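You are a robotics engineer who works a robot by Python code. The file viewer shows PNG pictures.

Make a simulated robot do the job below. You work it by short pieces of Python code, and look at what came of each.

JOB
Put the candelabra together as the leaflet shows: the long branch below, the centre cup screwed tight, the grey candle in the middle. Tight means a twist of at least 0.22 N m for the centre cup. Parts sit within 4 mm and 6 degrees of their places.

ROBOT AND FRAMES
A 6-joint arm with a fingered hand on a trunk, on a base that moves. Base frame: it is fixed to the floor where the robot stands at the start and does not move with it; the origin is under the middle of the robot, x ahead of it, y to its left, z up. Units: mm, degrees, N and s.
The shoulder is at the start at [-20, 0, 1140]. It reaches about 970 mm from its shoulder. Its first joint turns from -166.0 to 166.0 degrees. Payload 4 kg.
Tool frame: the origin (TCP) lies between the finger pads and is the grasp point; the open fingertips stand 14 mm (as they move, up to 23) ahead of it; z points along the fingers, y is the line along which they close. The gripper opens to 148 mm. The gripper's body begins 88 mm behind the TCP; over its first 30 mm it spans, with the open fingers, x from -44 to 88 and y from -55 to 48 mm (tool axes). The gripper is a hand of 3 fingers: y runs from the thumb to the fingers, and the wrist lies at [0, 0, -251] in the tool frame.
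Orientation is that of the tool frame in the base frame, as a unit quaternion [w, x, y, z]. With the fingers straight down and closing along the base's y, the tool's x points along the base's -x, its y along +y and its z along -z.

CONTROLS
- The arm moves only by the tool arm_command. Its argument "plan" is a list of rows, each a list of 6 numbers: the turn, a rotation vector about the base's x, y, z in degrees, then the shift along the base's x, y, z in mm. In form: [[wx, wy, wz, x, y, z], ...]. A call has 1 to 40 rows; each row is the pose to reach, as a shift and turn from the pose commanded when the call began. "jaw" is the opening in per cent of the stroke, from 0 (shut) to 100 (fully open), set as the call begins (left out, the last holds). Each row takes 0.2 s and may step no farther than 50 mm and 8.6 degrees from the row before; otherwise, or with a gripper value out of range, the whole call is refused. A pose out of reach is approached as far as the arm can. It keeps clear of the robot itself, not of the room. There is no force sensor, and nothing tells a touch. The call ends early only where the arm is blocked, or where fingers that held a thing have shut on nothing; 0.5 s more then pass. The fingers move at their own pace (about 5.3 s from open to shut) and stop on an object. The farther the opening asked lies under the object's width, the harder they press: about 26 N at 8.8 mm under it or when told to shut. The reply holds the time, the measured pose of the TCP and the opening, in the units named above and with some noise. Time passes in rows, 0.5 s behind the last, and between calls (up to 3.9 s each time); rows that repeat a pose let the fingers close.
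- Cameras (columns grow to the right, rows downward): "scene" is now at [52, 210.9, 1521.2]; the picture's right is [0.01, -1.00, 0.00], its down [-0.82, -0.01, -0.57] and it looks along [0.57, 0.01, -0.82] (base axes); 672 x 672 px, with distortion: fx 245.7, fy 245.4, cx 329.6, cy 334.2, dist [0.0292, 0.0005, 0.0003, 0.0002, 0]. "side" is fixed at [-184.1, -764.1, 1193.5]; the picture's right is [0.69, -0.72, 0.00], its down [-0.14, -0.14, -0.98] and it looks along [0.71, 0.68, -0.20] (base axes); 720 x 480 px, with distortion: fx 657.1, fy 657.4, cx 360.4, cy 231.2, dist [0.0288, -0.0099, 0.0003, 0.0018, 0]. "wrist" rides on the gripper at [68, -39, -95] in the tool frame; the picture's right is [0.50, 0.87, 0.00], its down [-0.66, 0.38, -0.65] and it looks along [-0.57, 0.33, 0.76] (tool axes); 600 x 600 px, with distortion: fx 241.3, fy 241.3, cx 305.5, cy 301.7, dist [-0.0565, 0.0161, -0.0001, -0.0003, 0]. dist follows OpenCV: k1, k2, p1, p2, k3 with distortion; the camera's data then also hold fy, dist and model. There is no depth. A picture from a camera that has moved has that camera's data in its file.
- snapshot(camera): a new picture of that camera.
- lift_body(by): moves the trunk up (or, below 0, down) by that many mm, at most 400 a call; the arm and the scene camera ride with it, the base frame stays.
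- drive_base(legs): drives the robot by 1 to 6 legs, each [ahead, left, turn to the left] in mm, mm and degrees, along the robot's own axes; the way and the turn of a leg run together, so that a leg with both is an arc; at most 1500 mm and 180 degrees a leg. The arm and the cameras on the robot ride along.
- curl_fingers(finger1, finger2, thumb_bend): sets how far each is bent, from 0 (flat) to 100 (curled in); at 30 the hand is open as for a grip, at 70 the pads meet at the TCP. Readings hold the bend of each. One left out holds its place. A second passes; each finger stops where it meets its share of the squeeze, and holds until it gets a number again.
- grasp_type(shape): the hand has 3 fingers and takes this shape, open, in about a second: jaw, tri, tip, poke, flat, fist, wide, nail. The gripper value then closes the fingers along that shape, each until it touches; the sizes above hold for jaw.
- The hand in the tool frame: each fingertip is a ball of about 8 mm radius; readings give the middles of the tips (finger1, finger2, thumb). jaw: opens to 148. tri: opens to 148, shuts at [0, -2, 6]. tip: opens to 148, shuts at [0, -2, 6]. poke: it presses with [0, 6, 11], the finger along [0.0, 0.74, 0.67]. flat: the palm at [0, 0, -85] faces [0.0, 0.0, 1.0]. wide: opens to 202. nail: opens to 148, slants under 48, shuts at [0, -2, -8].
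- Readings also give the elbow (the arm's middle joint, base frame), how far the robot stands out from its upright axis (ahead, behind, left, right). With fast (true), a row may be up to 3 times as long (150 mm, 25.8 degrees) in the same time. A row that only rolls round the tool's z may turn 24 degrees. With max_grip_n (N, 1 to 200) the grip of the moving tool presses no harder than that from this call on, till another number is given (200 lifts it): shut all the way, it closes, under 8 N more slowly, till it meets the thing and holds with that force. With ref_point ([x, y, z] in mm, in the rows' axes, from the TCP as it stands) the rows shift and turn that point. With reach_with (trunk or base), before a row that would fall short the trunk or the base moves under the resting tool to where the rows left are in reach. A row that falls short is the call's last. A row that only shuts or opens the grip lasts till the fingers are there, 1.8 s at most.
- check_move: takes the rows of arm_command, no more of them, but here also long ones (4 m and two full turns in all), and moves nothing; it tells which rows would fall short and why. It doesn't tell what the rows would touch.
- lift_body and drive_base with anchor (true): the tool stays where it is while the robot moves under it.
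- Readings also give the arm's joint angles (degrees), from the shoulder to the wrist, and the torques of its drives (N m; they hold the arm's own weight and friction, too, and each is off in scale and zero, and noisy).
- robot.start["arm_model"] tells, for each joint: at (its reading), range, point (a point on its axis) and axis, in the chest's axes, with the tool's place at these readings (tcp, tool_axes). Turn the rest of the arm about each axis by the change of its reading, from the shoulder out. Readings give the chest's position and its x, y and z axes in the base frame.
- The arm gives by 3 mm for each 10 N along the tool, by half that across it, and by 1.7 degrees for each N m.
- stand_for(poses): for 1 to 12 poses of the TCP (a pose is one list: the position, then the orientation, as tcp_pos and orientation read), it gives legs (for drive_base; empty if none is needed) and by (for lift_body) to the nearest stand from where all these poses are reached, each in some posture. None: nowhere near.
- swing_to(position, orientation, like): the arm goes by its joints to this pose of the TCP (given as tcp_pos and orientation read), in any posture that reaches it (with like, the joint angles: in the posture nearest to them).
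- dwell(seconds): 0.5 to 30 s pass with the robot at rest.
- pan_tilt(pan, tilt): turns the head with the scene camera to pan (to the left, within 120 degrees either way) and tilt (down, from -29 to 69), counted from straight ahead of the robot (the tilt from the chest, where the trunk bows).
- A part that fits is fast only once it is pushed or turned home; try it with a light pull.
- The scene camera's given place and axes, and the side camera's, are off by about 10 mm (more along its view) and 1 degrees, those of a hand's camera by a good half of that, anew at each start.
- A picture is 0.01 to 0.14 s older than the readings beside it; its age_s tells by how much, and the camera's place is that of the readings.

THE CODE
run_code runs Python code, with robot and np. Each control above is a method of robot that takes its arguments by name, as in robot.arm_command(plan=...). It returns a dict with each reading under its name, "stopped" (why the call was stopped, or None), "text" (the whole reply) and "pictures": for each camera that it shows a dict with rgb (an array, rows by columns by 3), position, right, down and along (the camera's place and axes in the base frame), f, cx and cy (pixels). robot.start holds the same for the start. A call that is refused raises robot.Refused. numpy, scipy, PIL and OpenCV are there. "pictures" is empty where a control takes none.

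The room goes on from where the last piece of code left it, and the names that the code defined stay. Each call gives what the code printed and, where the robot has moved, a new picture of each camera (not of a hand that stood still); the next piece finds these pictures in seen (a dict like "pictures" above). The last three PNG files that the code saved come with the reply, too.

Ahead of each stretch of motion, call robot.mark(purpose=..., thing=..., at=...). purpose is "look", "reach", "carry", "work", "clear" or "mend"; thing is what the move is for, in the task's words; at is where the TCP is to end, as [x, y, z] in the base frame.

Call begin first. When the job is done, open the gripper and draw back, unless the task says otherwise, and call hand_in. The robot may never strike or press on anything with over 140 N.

Request:
begin()

```text
The code runs in /workdir/runs/start0.
time_s: 0.0
tcp_pos: [353.6, -182.4, 1112.1]
orientation: [0.0, 0.0, 1.0, 0.001]
grip_width: 147.8
shape: jaw
bend: [30.0, 30.0, 30.0]
fingertips: [[71.1, 40.9, 6.1], [-71.6, 41.5, 5.5], [-0.3, -81.9, 6.7]]
joint angles: [27.9, 3.2, 0.0, 110.9, 3.6, 60.0, -119.6]
joint torques: [0.4, -7.4, 0.1, -10.43, 0.16, 0.05, 0.02]
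elbow: [74.5, -28.2, 1500.8]
trunk travel left (down, up): [-288.0, 29.0]
robot x, y, heading: [2.5, 0.7, 0.1]
stands out: [436.0, 267.0, 334.0, 273.0]
chest position: [-48.7, 0.6, 1142.9]
chest axes: [[0.9931, 0.0, -0.1169], [0.0, 1.0, 0.0], [0.1169, 0.0, 0.9931]]
head pan, tilt: [0.6, 55.0]
at 0 s; pictures: scene, wrist, side
```

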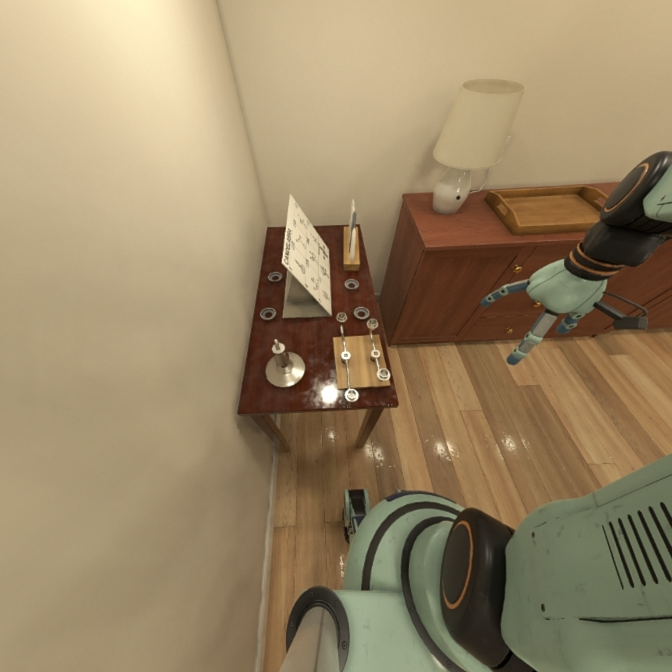

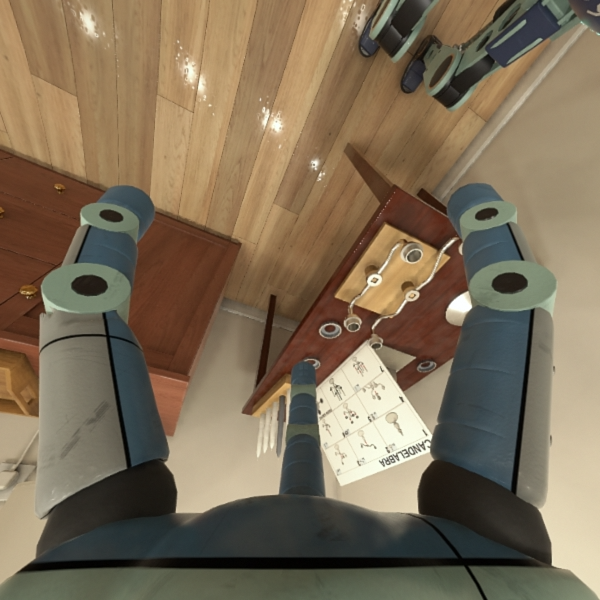

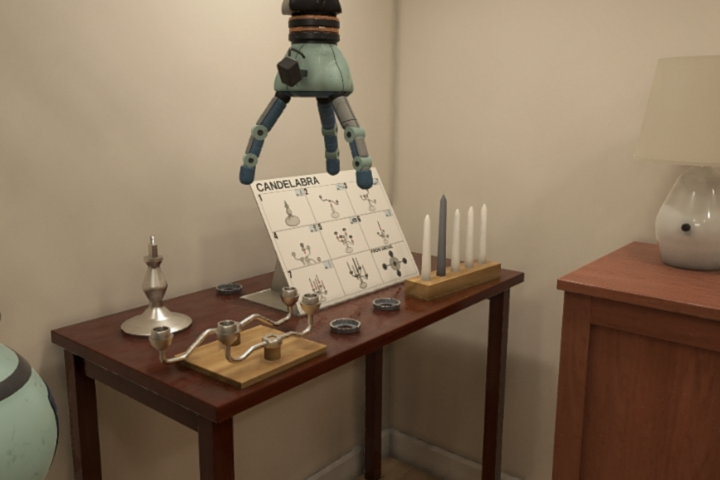

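```python
from PIL import Image
import cv2, json
print(robot.start.keys())
print(robot.start['arm_model'])
P=robot.start['pictures']
for k,v in P.items():
    print(k,{a:b for a,b in v.items() if a!='rgb'})
def crop(p,box,s,name):
    im=Image.fromarray(p['rgb']).crop(box)
    im=im.resize((int(im.width*s),int(im.height*s)),Image.LANCZOS); im.save(name)
crop(P['side'],(230,150,440,330),5,'a.png')
crop(P['side'],(100,220,420,400),4,'b.png')
crop(P['scene'],(225,185,415,425),5,'c.png')
```

```text
dict_keys(['stopped', 'text', 'time_s', 'tcp_pos', 'orientation', 'grip_width', 'shape', 'bend', 'fingertips', 'joint angles', 'joint torques', 'elbow', 'trunk travel left (down, up)', 'robot x, y, heading', 'stands out', 'chest position', 'chest axes', 'head pan, tilt', 'pictures', 'arm_model'])
{'at': [27.9, 3.24, 0.0, 110.88, 3.62, 59.99, -119.55], 'range': [[-164.0, 164.0], [-84.0, 118.0], [0.0, 0.0], [2.0, 147.0], [-164.0, 164.0], [-115.0, 115.0], [-172.0, 172.0]], 'point': [[30.0, 0.0, -167.5], [30.0, 0.0, 0.0], [35.6, -3.0, 112.1], [82.3, -27.7, 371.7], [185.2, -82.2, 361.2], [374.7, -182.5, 265.1], [382.9, -182.5, 195.6]], 'axis': [[0.0, 0.0, -1.0], [0.4679, 0.8838, 0.0], [0.0, 0.0, 0.0], [0.4679, 0.8838, 0.0], [0.8066, -0.427, -0.4087], [0.4898, 0.8699, 0.0577], [0.1168, 0.0, -0.9932]], 'slides': [False, False, False, False, False, False, False], 'tcp': [404.0, -182.5, 16.1], 'tool_axes': [[-0.9932, -0.0001, -0.1168], [-0.0001, 1.0, 0.0], [0.1168, 0.0, -0.9932]]}
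scene {'position': array([  52. ,  210.9, 1521.2]), 'right': array([ 0.0113, -0.9999,  0.    ]), 'down': array([-0.8194, -0.0092, -0.5732]), 'along': array([ 0.5731,  0.0064, -0.8194]), 'f': 245.7, 'cx': 329.6, 'cy': 334.2, 'fy': 245.4, 'dist': array([0.0292, 0.0005, 0.0003, 0.0002, 0.    ]), 'model': 'radial', 'age_s': 0.039}
wrist {'position': array([ 286.6, -220.9, 1205.6]), 'right': array([-4.995e-01,  8.663e-01,  2.000e-04]), 'down': array([0.6559, 0.378 , 0.6534]), 'along': array([ 0.5661,  0.3265, -0.757 ]), 'f': 241.3, 'cx': 305.5, 'cy': 301.7, 'fy': 241.3, 'dist': array([-0.0565,  0.0161, -0.0001, -0.0003,  0.    ]), 'model': 'radial', 'age_s': 0.037}
side {'position': array([-184.1, -764.1, 1193.5]), 'right': array([ 0.6933, -0.7206,  0.    ]), 'down': array([-0.1415, -0.1361, -0.9805]), 'along': array([ 0.7066,  0.6798, -0.1963]), 'f': 657.1, 'cx': 360.4, 'cy': 231.2, 'fy': 657.4, 'dist': array([ 0.0288, -0.0099,  0.0003,  0.0018,  0.    ]), 'model': 'radial', 'age_s': 0.07}
at 0 s; pictures: a.png, b.png, c.png
```

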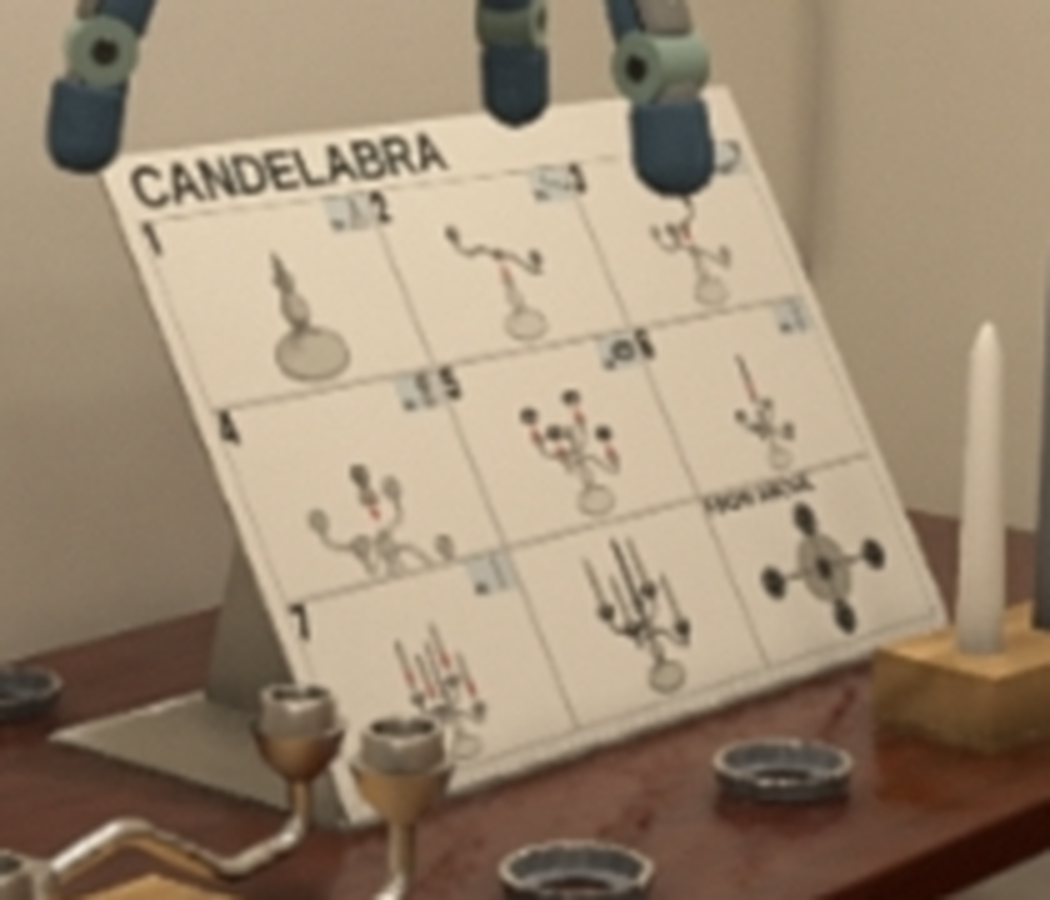

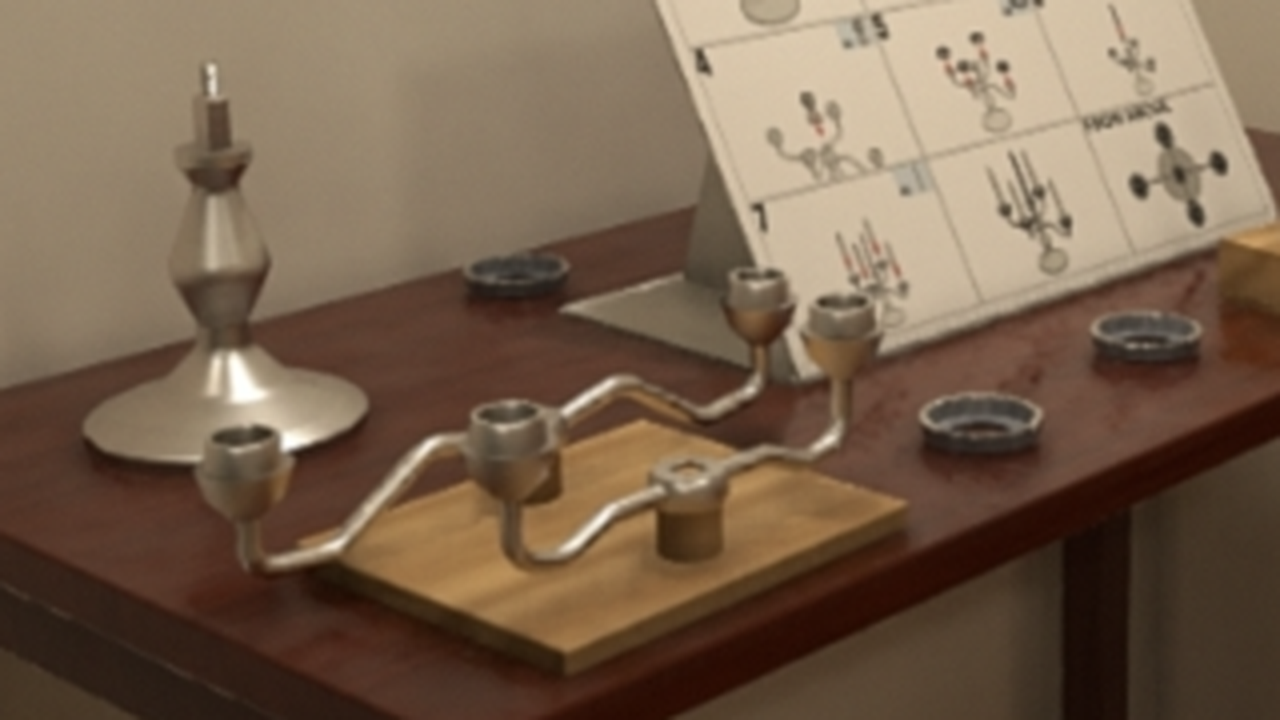

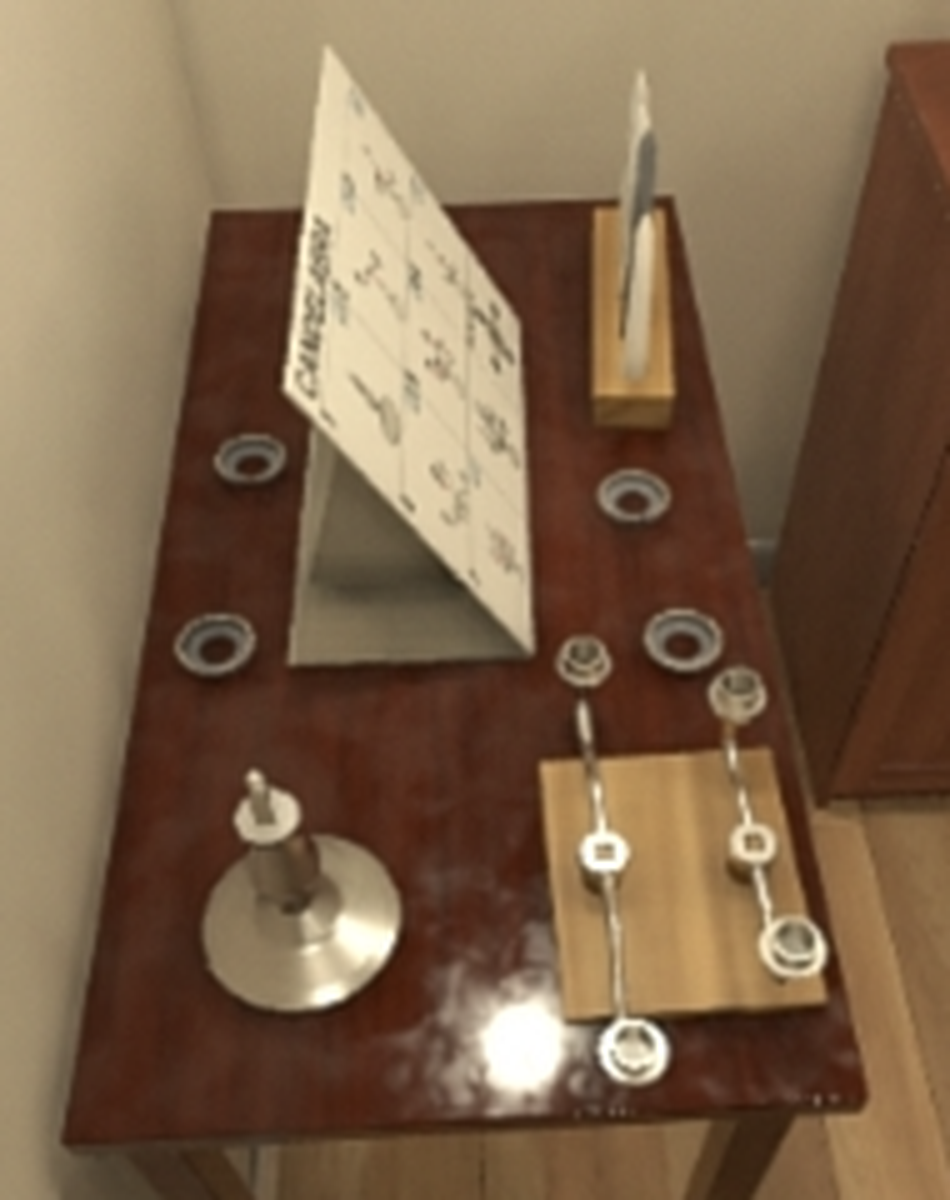

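```python
crop(P['wrist'],(230,170,490,500),4,'a.png')
def ray(p,u,v):
    K=np.array([[p['f'],0,p['cx']],[0,p.get('fy',p['f']),p['cy']],[0,0,1]])
    xy=cv2.undistortPointsIter(np.array([[[u,v]]],float),K,np.array(p['dist'],float),None,None,(3,100,1e-9))[0,0]
    d=xy[0]*np.array(p['right'])+xy[1]*np.array(p['down'])+np.array(p['along'])
    return np.array(p['position'],float),d/np.linalg.norm(d)
def proj(p,X):
    X=np.atleast_2d(np.array(X,float))-np.array(p['position'])
    c=np.stack([X@np.array(p['right']),X@np.array(p['down']),X@np.array(p['along'])],1)
    K=np.array([[p['f'],0,p['cx']],[0,p.get('fy',p['f']),p['cy']],[0,0,1]])
    return cv2.projectPoints(c,np.zeros(3),np.zeros(3),K,np.array(p['dist'],float))[0][:,0]
def onz(p,u,v,z):
    o,d=ray(p,u,v); return o+d*(z-o[2])/d[2]
def tri(obs):
    A=np.zeros((3,3));b=np.zeros(3)
    for p,u,v in obs:
        o,d=ray(p,u,v);M=np.eye(3)-np.outer(d,d);A+=M;b+=M@o
    X=np.linalg.solve(A,b)
    return X,[np.round(proj(p,X)[0]-[u,v],1) for p,u,v in obs]
np.set_printoptions(precision=2,suppress=True)
S=P['scene'];D=P['side'];W=P['wrist']
print('corner near right',tri([(S,397.5,405.5),(D,218,408),(W,393,184)]))
print('corner near left',tri([(S,238,412.5),(D,50,331)]))
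print('corner far right',tri([(S,359.5,224.5),(D,524,273),(W,242,412)]))
print('stem top',tri([(S,275.6,339.5),(D,152,236)]))
print('short hub',tri([(S,375.4,353.5),(D,271.5,337),(W,374,279)]))
# average several side pictures
def avg(cam,n=8):
    ims=[robot.snapshot(camera=cam)['pictures'][cam] for _ in range(n)]
    p=dict(ims[-1]); p['rgb']=np.mean([i['rgb'].astype(float) for i in ims],0).round().astype(np.uint8)
    for k in ('position','right','down','along'): p[k]=np.mean([i[k] for i in ims],0)
    return p
r=robot.snapshot(camera='side'); print(r['text'])
src=np.float32([[249,182],[375,167],[421,274],[299,315]])
H=cv2.getPerspectiveTransform(src,np.float32([[0,0],[1200,0],[1200,900],[0,900]]))
Image.fromarray(cv2.warpPerspective(D['rgb'],H,(1200,900),flags=cv2.INTER_CUBIC)).save('b.png')
```

```text
corner near right (array([312.35, -10.21, 749.96]), [array([3.1, 1.7]), array([4.5, 5. ]), array([6.2, 6.5])])
corner near left (array([278.64, 497.16, 759.28]), [array([-1.3,  2.9]), array([ 4.9, -1.6])])
corner far right (array([1296.72,   61.91,  757.6 ]), [array([0.2, 2.6]), array([ 4.4, -0.7]), array([2. , 2.6])])
stem top (array([429.79, 369.53, 941.78]), [array([-0.9,  2.2]), array([ 3.1, -1.8])])
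short hub (array([468.58,  58.05, 802.02]), [array([1.1, 2.2]), array([5.1, 1.9]), array([3.9, 4. ])])
taken
at 0 s; pictures: a.png, b.png
```

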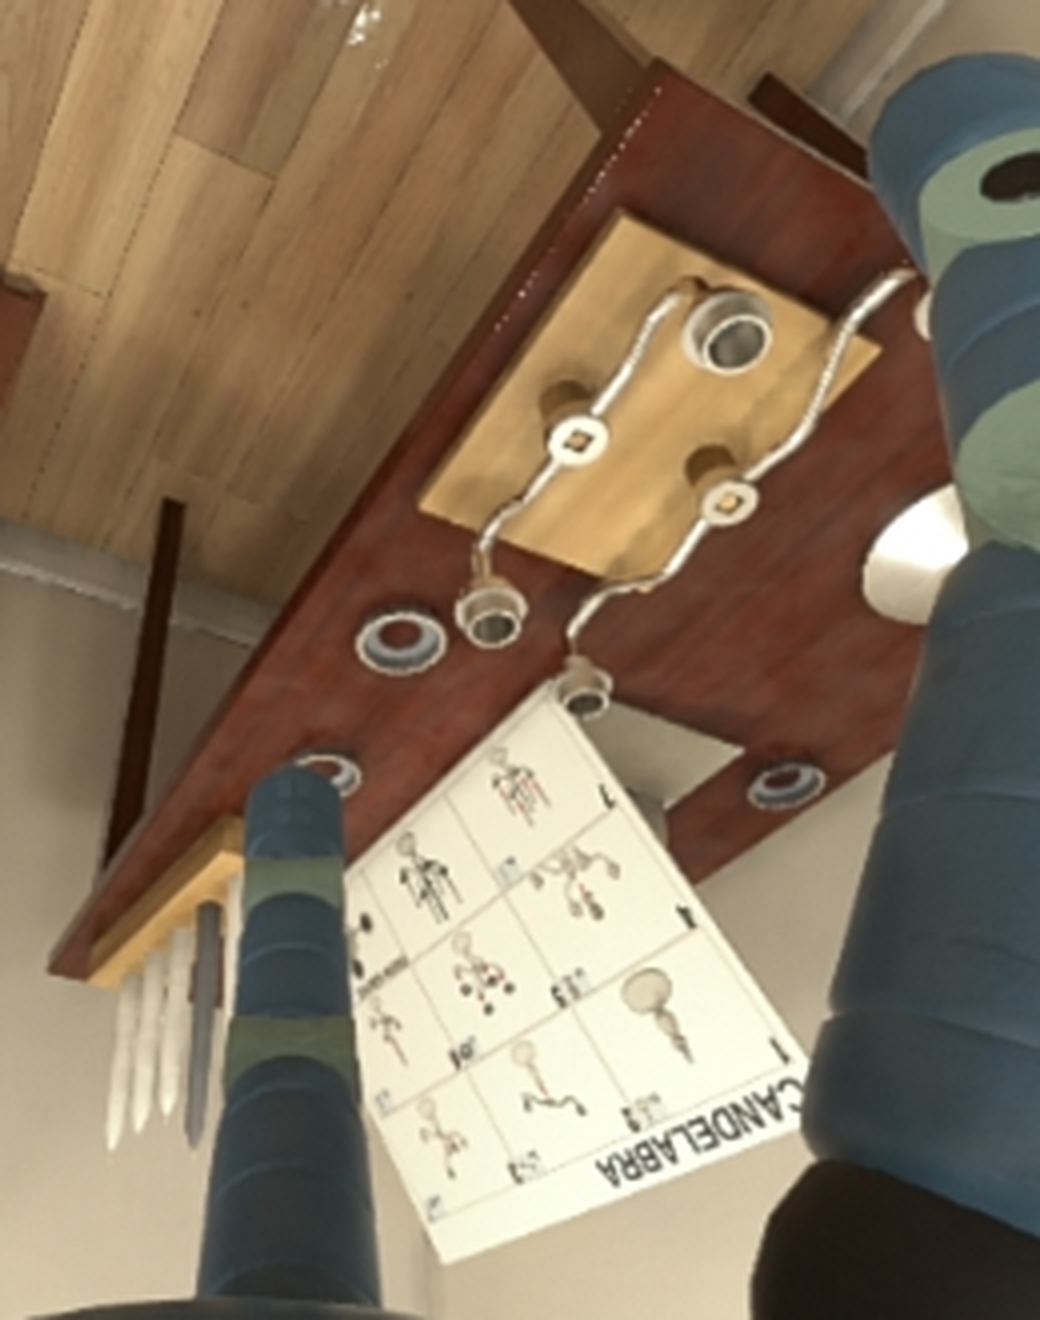

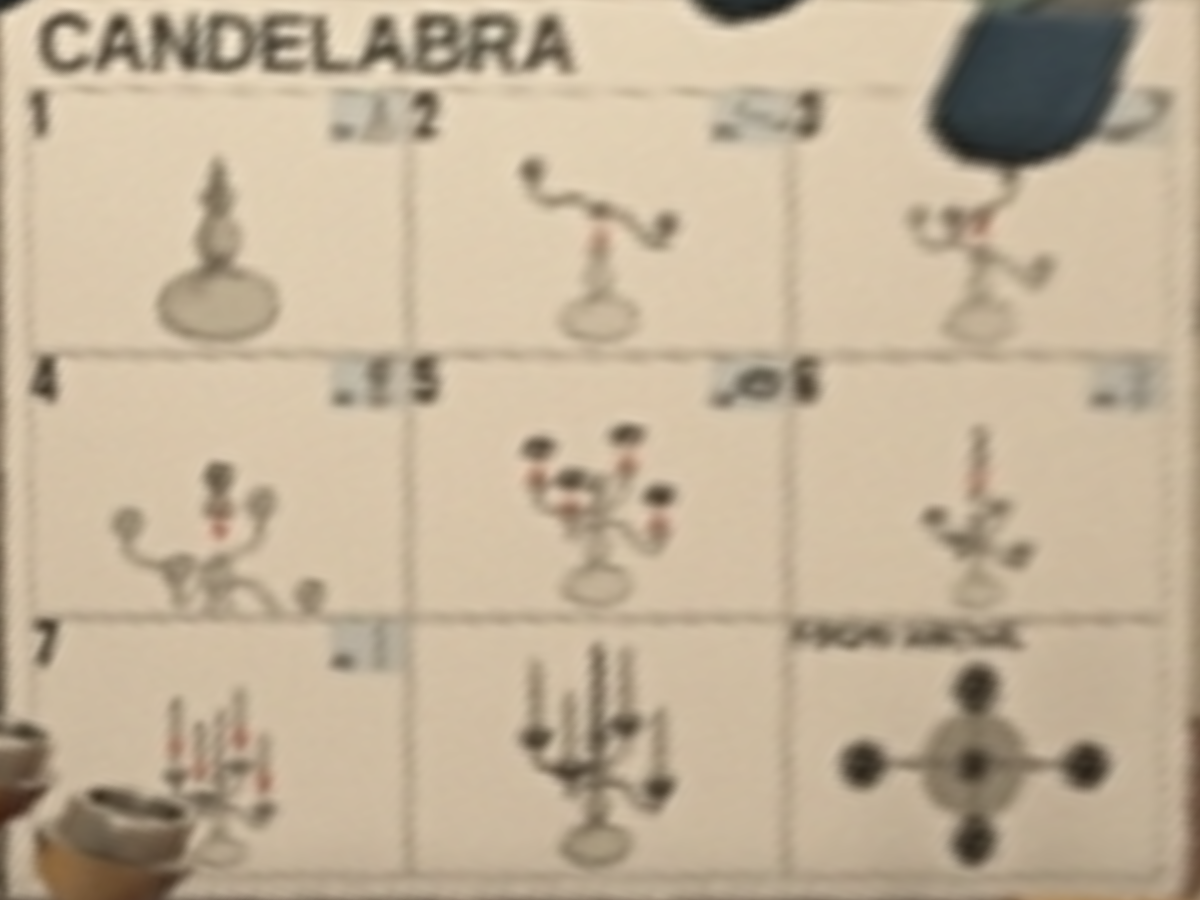

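```python
S=avg('scene',10);D=avg('side',10);W=avg('wrist',10)
S0,D0,W0=S,D,W
print(W['position'],P['wrist']['position'])
def ortho(p,z,xr,yr,res,name=None,grid=100):
    xs=np.arange(xr[1],xr[0],-res);ys=np.arange(yr[1],yr[0],-res)
    X,Y=np.meshgrid(xs,ys,indexing='ij')
    pts=np.stack([X.ravel(),Y.ravel(),np.full(X.size,z)],1)-p['position']
    c=np.stack([pts@p['right'],pts@p['down'],pts@p['along']],1)
    x=c[:,0]/c[:,2];y=c[:,1]/c[:,2];r2=x*x+y*y;k1,k2,p1,p2,k3=p['dist']
    f=1+k1*r2+k2*r2**2
    u=(x*f+2*p1*x*y+p2*(r2+2*x*x))*p['f']+p['cx'];v=(y*f+p1*(r2+2*y*y)+2*p2*x*y)*p['fy']+p['cy']
    u[c[:,2]<=0]=-1
    im=cv2.remap(p['rgb'],u.reshape(X.shape).astype(np.float32),v.reshape(X.shape).astype(np.float32),cv2.INTER_CUBIC)
    if grid:
        o=im.copy()
        for gx in np.arange(np.ceil(xr[0]/grid)*grid,xr[1],grid):
            r=int((xr[1]-gx)/res);cv2.line(o,(0,r),(im.shape[1],r),(0,255,255),1);cv2.putText(im,str(int(gx)),(2,r-2),0,0.45,(0,255,0),1);cv2.putText(o,str(int(gx)),(2,r-2),0,0.45,(0,255,0),1)
        for gy in np.arange(np.ceil(yr[0]/grid)*grid,yr[1],grid):
            c_=int((yr[1]-gy)/res);cv2.line(o,(c_,0),(c_,im.shape[0]),(0,255,255),1);cv2.putText(im,str(int(gy)),(c_+2,12),0,0.45,(0,255,0),1);cv2.putText(o,str(int(gy)),(c_+2,12),0,0.45,(0,255,0),1)
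        im=cv2.addWeighted(im,0.7,o,0.3,0)
    if name: Image.fromarray(im).save(name)
    return im
ortho(S,755,(200,1400),(-700,650),1.2,'a.png')
ortho(S,0,(-400,1600),(-1500,800),2,'b.png')
crop(D,(200,150,540,360),4,'c.png')
```

```text
[ 286.6 -220.9 1205.6] [ 286.6 -220.9 1205.6]
at 0 s; pictures: a.png, b.png, c.png
```

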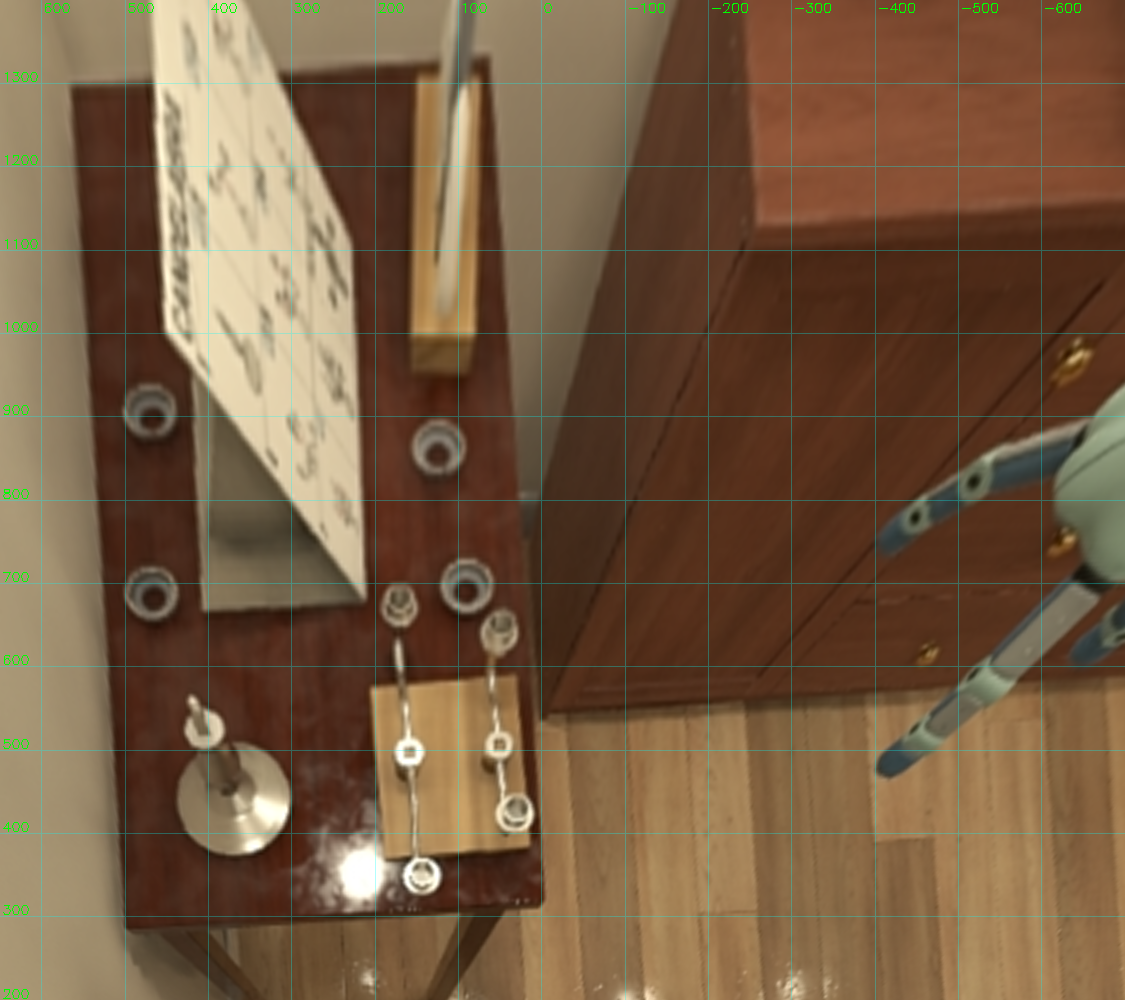

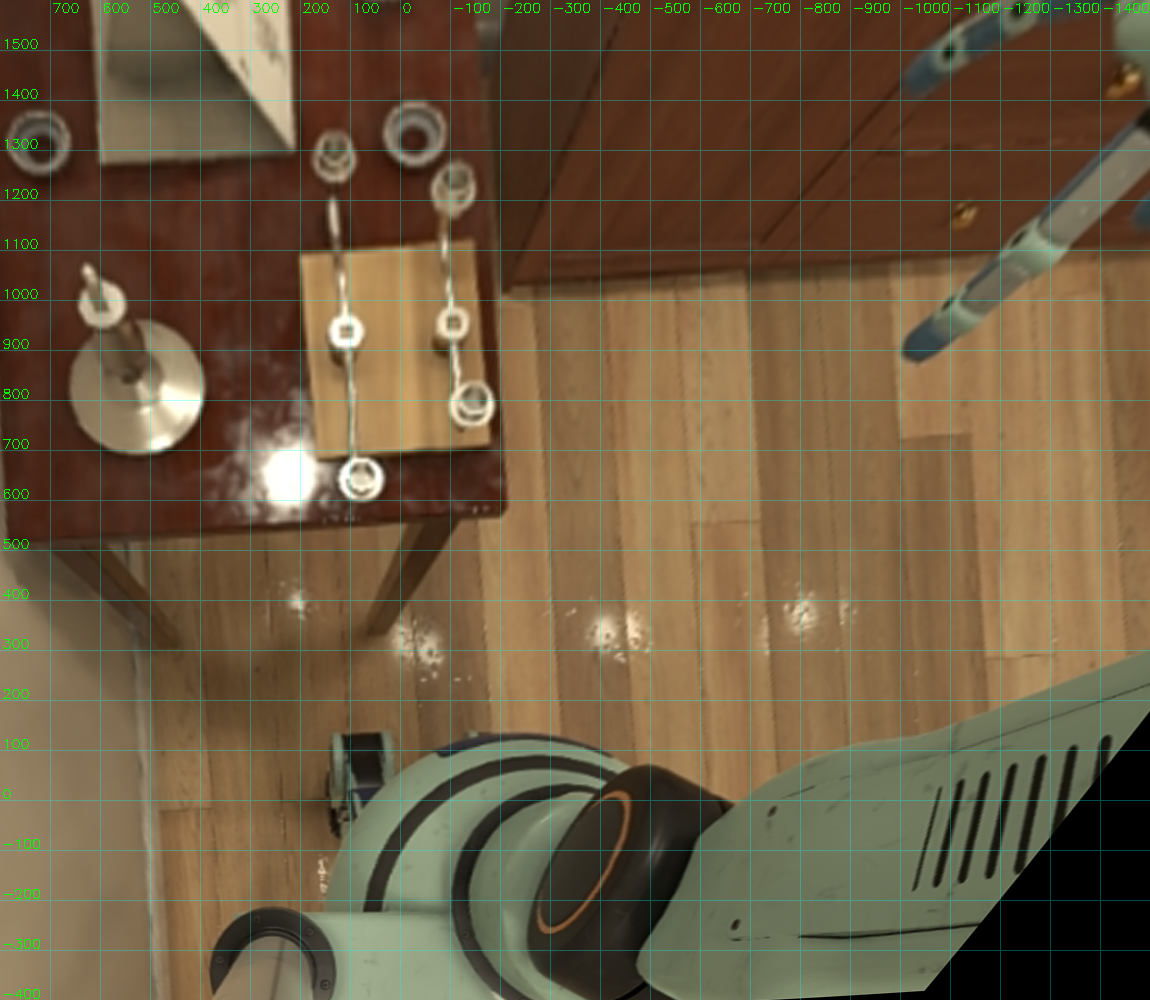

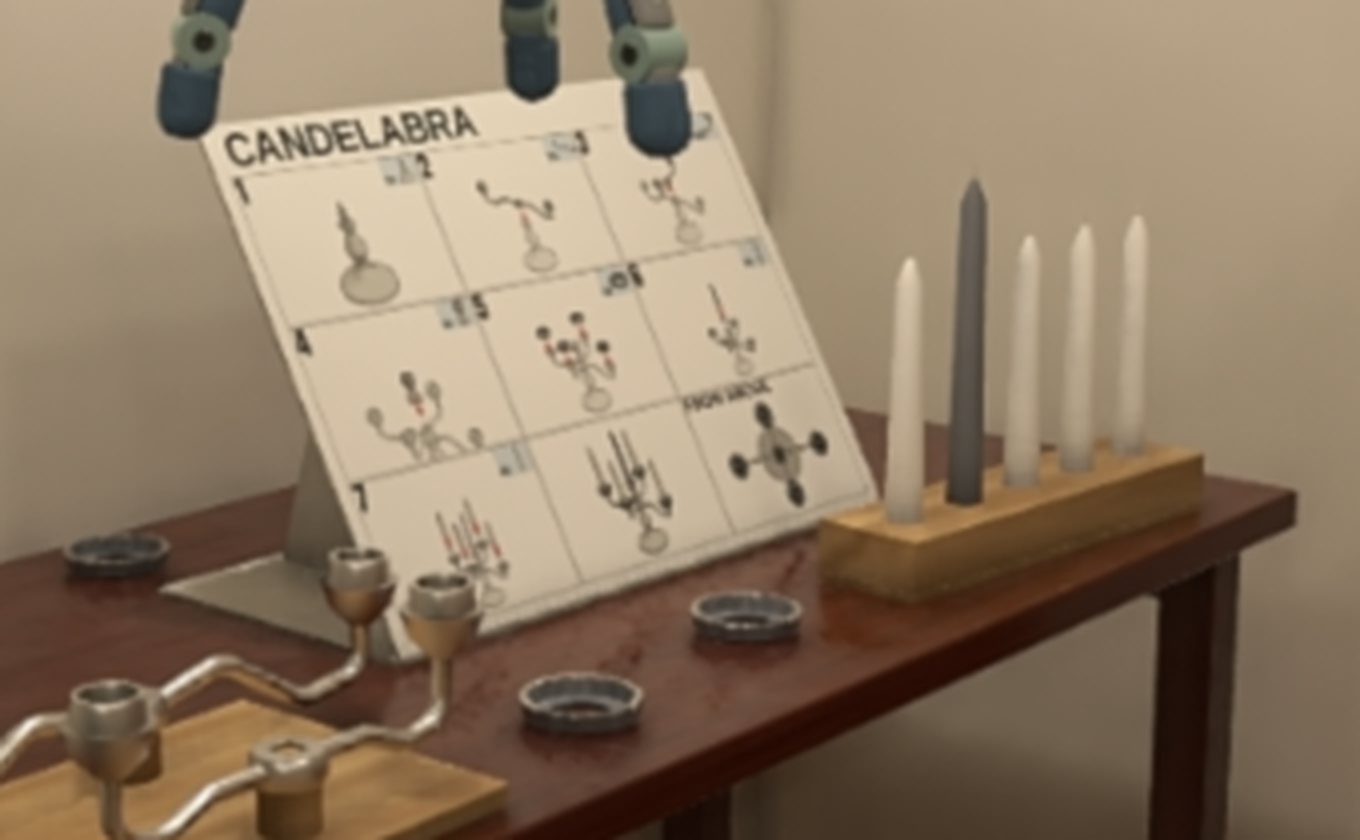

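```python
def cropg(p,box,s,name=None,step=10,pts=None,lines=None,gain=1.0):
    x0,y0,x1,y1=box
    M=np.array([[s,0,-x0*s],[0,s,-y0*s]],float)   # pixel centre (x0,y0) -> (0,0)
    src=p['rgb'] if gain==1 else (255*(p['rgb']/255.)**(1/gain)).astype(np.uint8)
    im=cv2.warpAffine(src,M,(int((x1-x0)*s),int((y1-y0)*s)),flags=cv2.INTER_CUBIC)
    if step:
        for gx in range(int(np.ceil(x0/step)*step),int(x1),step):
            c=int((gx-x0)*s);cv2.line(im,(c,0),(c,8),(0,255,0),1);cv2.putText(im,str(gx),(c-12,20),0,0.4,(0,255,0),1)
            for gy in range(int(np.ceil(y0/step)*step),int(y1),step):
                cv2.circle(im,(c,int((gy-y0)*s)),1,(0,255,255),-1)
        for gy in range(int(np.ceil(y0/step)*step),int(y1),step):
            r=int((gy-y0)*s);cv2.line(im,(0,r),(8,r),(0,255,0),1);cv2.putText(im,str(gy),(10,r+4),0,0.4,(0,255,0),1)
    if pts is not None:
        for u,v in pts: cv2.drawMarker(im,(int(round((u-x0)*s)),int(round((v-y0)*s))),(255,0,0),cv2.MARKER_CROSS,9,1)
    if lines is not None:
        cols=[(255,0,0),(0,255,0),(0,120,255),(255,0,255),(255,255,0)]
        for i,L in enumerate(lines):
            q=np.round((np.array(L)-[x0,y0])*s*16).astype(np.int32)
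            cv2.polylines(im,[q],False,cols[i%5],1,cv2.LINE_AA,4)
    if name: Image.fromarray(im).save(name)
    return im
cropg(D,(110,225,340,395),6,'a.png')
cropg(S,(255,300,400,410),9,'b.png')
cropg(W,(300,210,475,385),7,'c.png')
```

```text
at 0 s; pictures: a.png, b.png, c.png
```

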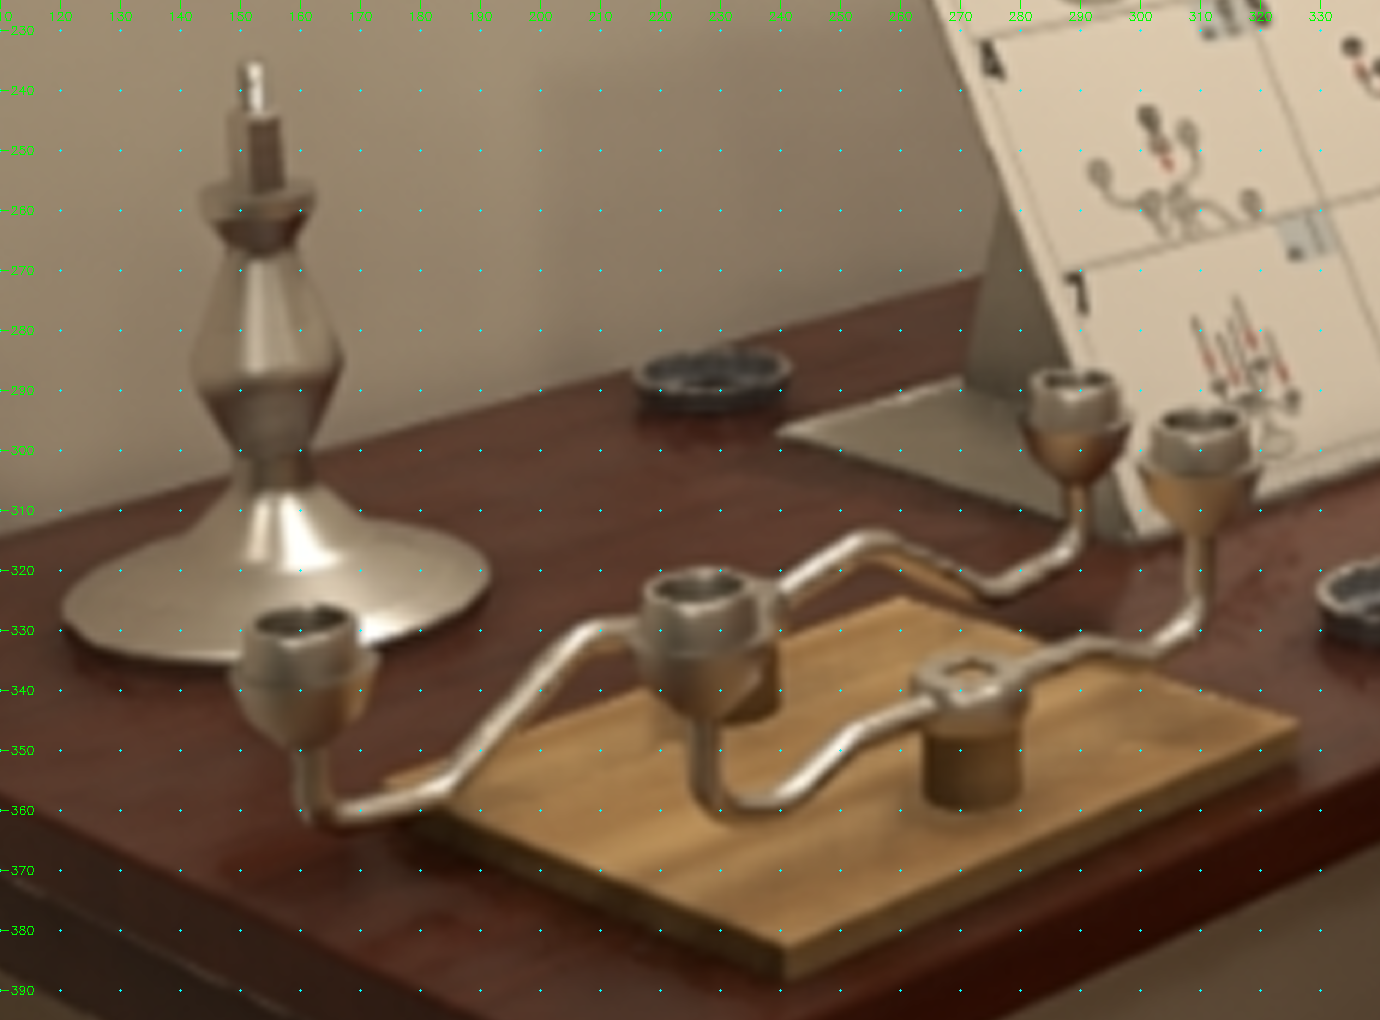

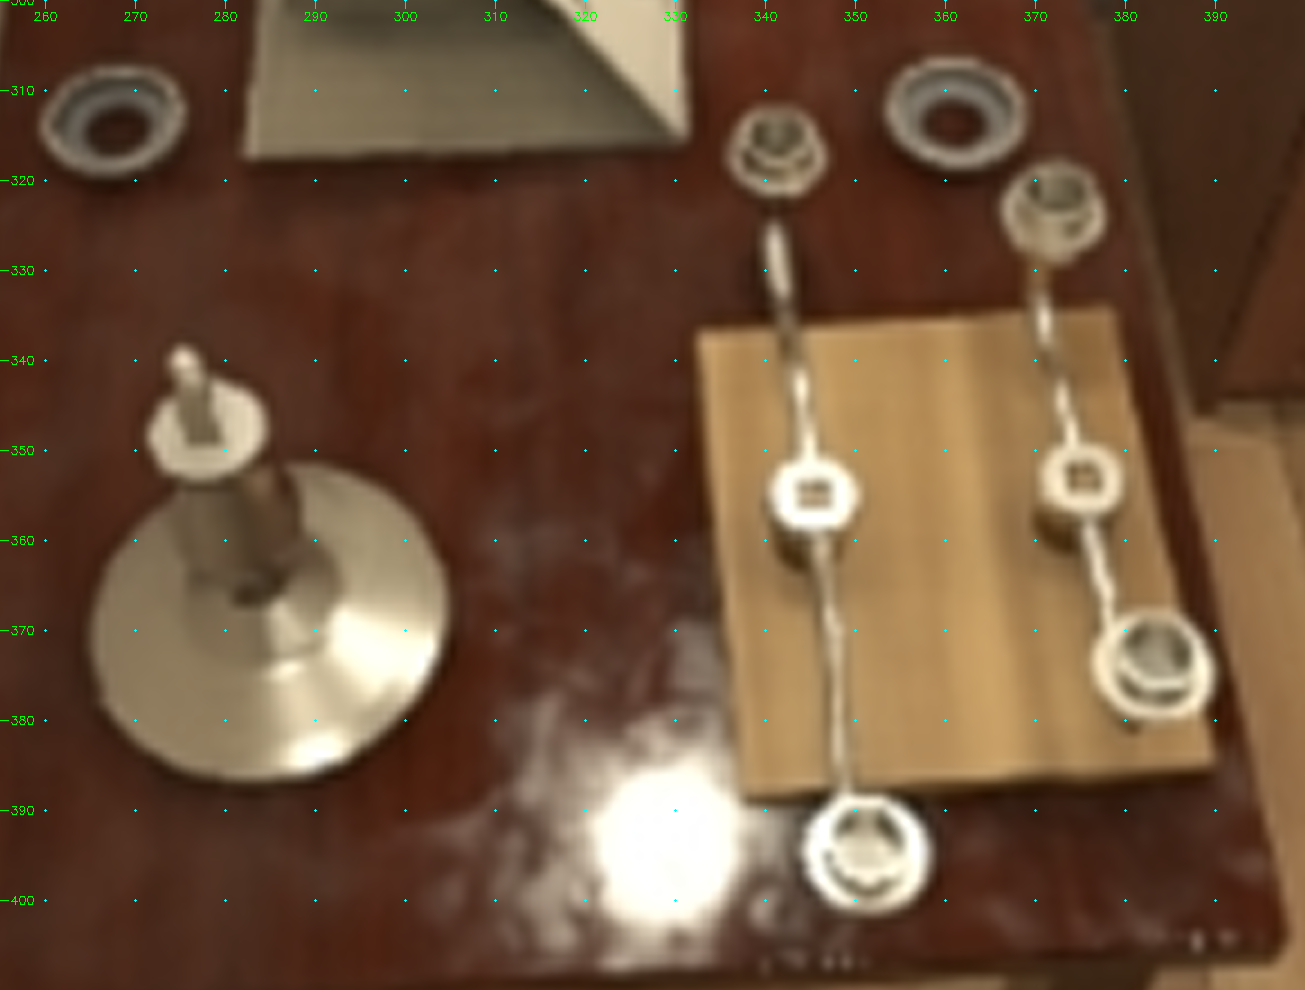

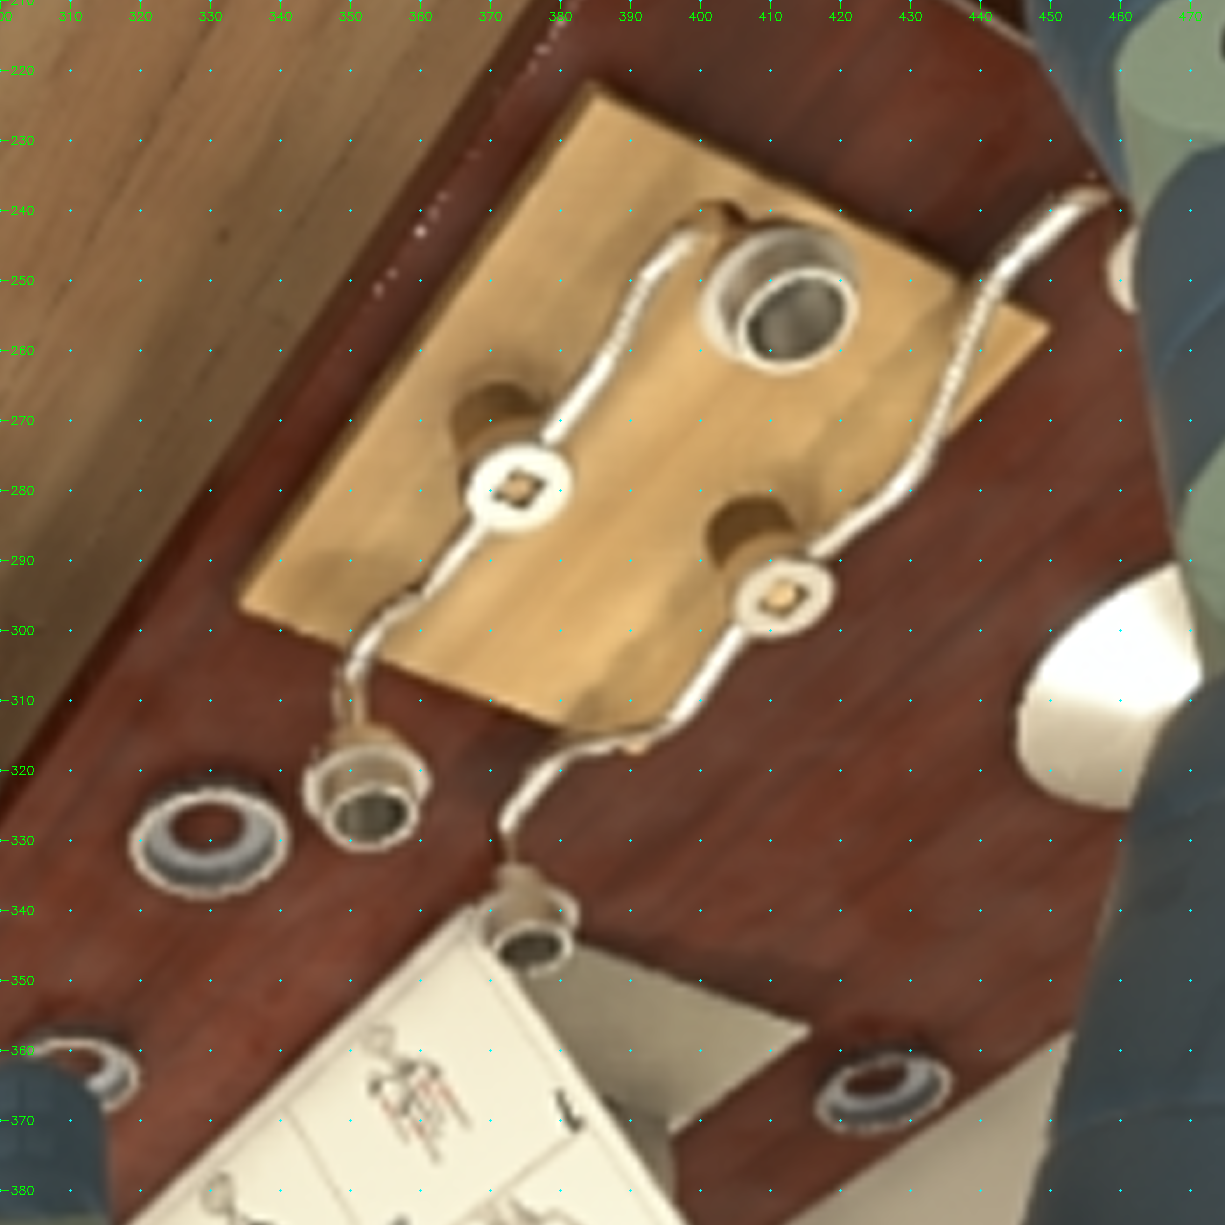

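```python
from scipy.spatial.transform import Rotation as Rot
def Rq(q): return Rot.from_quat([q[1],q[2],q[3],q[0]]).as_matrix()
st=robot.start
T0=np.array(st['tcp_pos']);R0=Rq(st['orientation'])
tips=np.array(st['fingertips'])@R0.T+T0
print(tips)
cropg(D,(225,0,400,215),5,'a.png',pts=proj(D,tips))
cropg(S,(470,220,660,380),6,'b.png',pts=proj(S,tips))
cropg(W,(0,150,600,520),2.2,'c.png',step=20,pts=proj(W,tips))
print(proj(D,tips),proj(S,tips),proj(W,tips))
```

```text
[[ 282.5  -141.49 1106.08]
 [ 425.2  -140.89 1106.68]
 [ 353.9  -264.29 1105.24]]
[[253.61 175.66]
 [340.3  166.37]
 [371.84 179.82]] [[518.45 362.04]
 [490.31 304.94]
 [565.9  332.01]] [[472.9  212.56]
 [305.58 377.27]
 [138.51 213.  ]]
at 0 s; pictures: a.png, b.png, c.png
```

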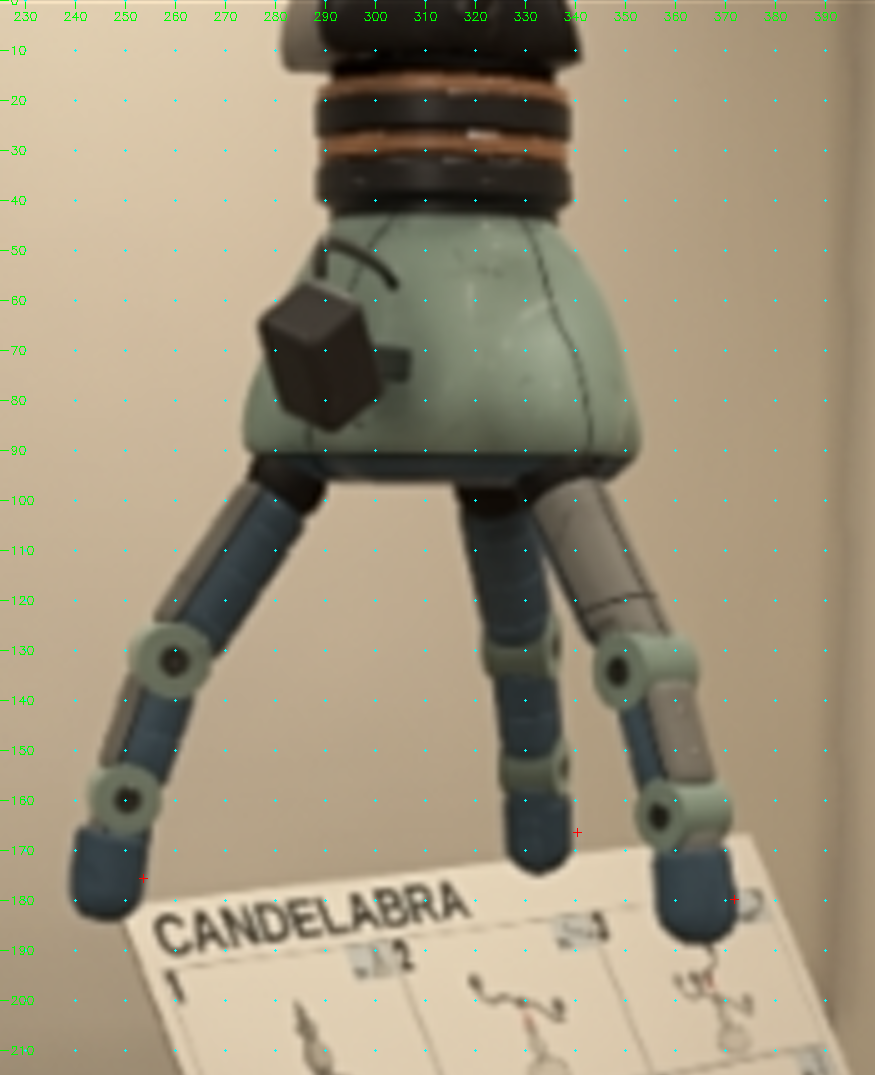

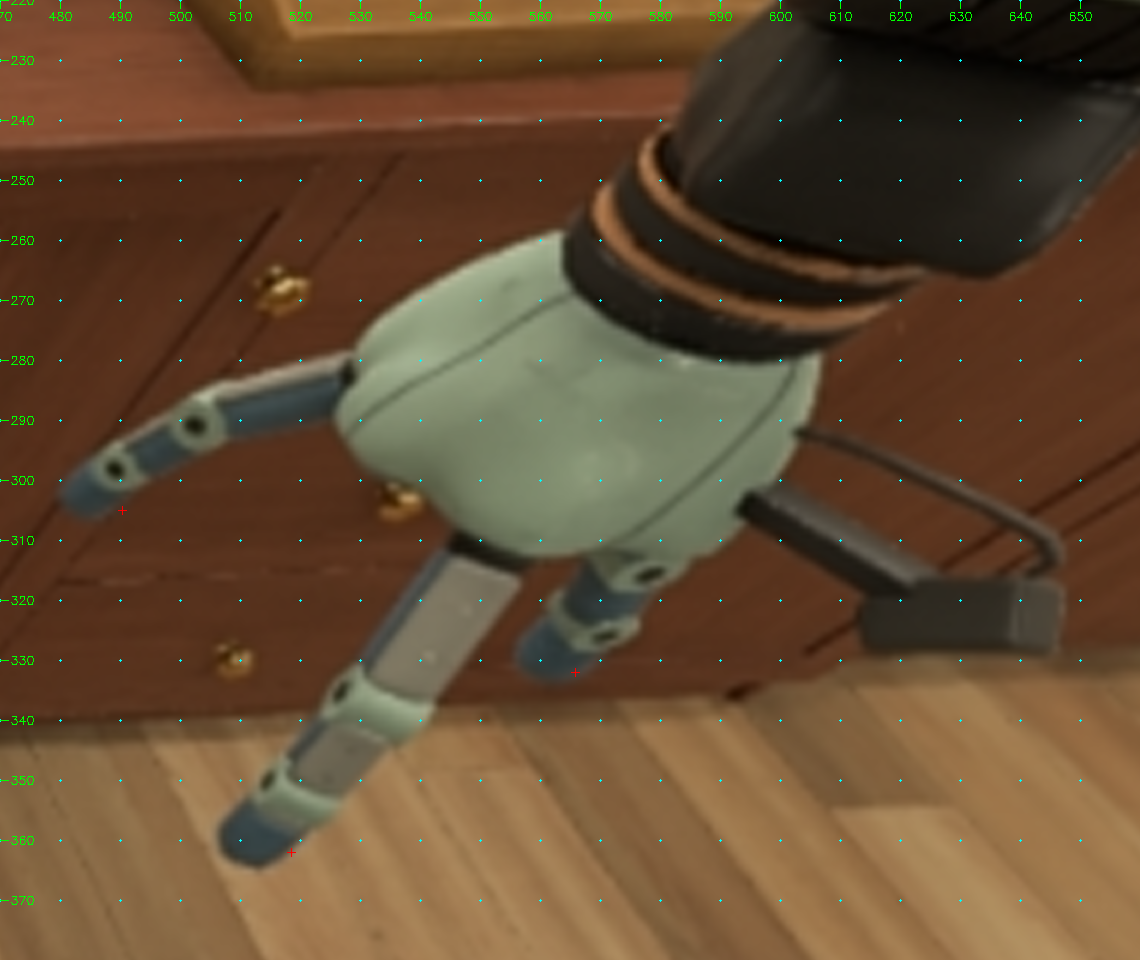

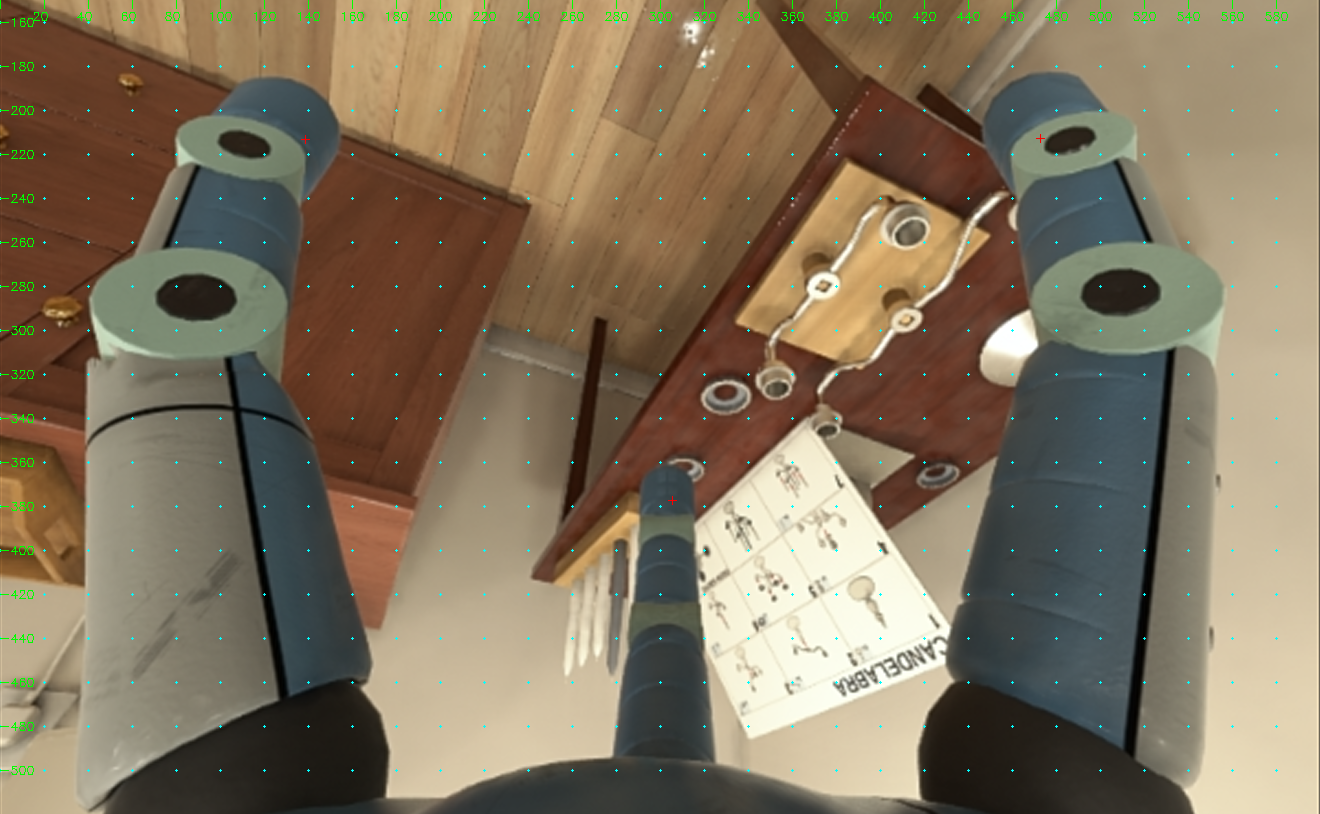

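```python
cropg(D,(320,160,580,345),5,'a.png')
cropg(S,(255,185,435,300),7,'b.png')
cropg(W,(225,340,445,495),6,'c.png')
```

```text
at 0 s; pictures: a.png, b.png, c.png
```

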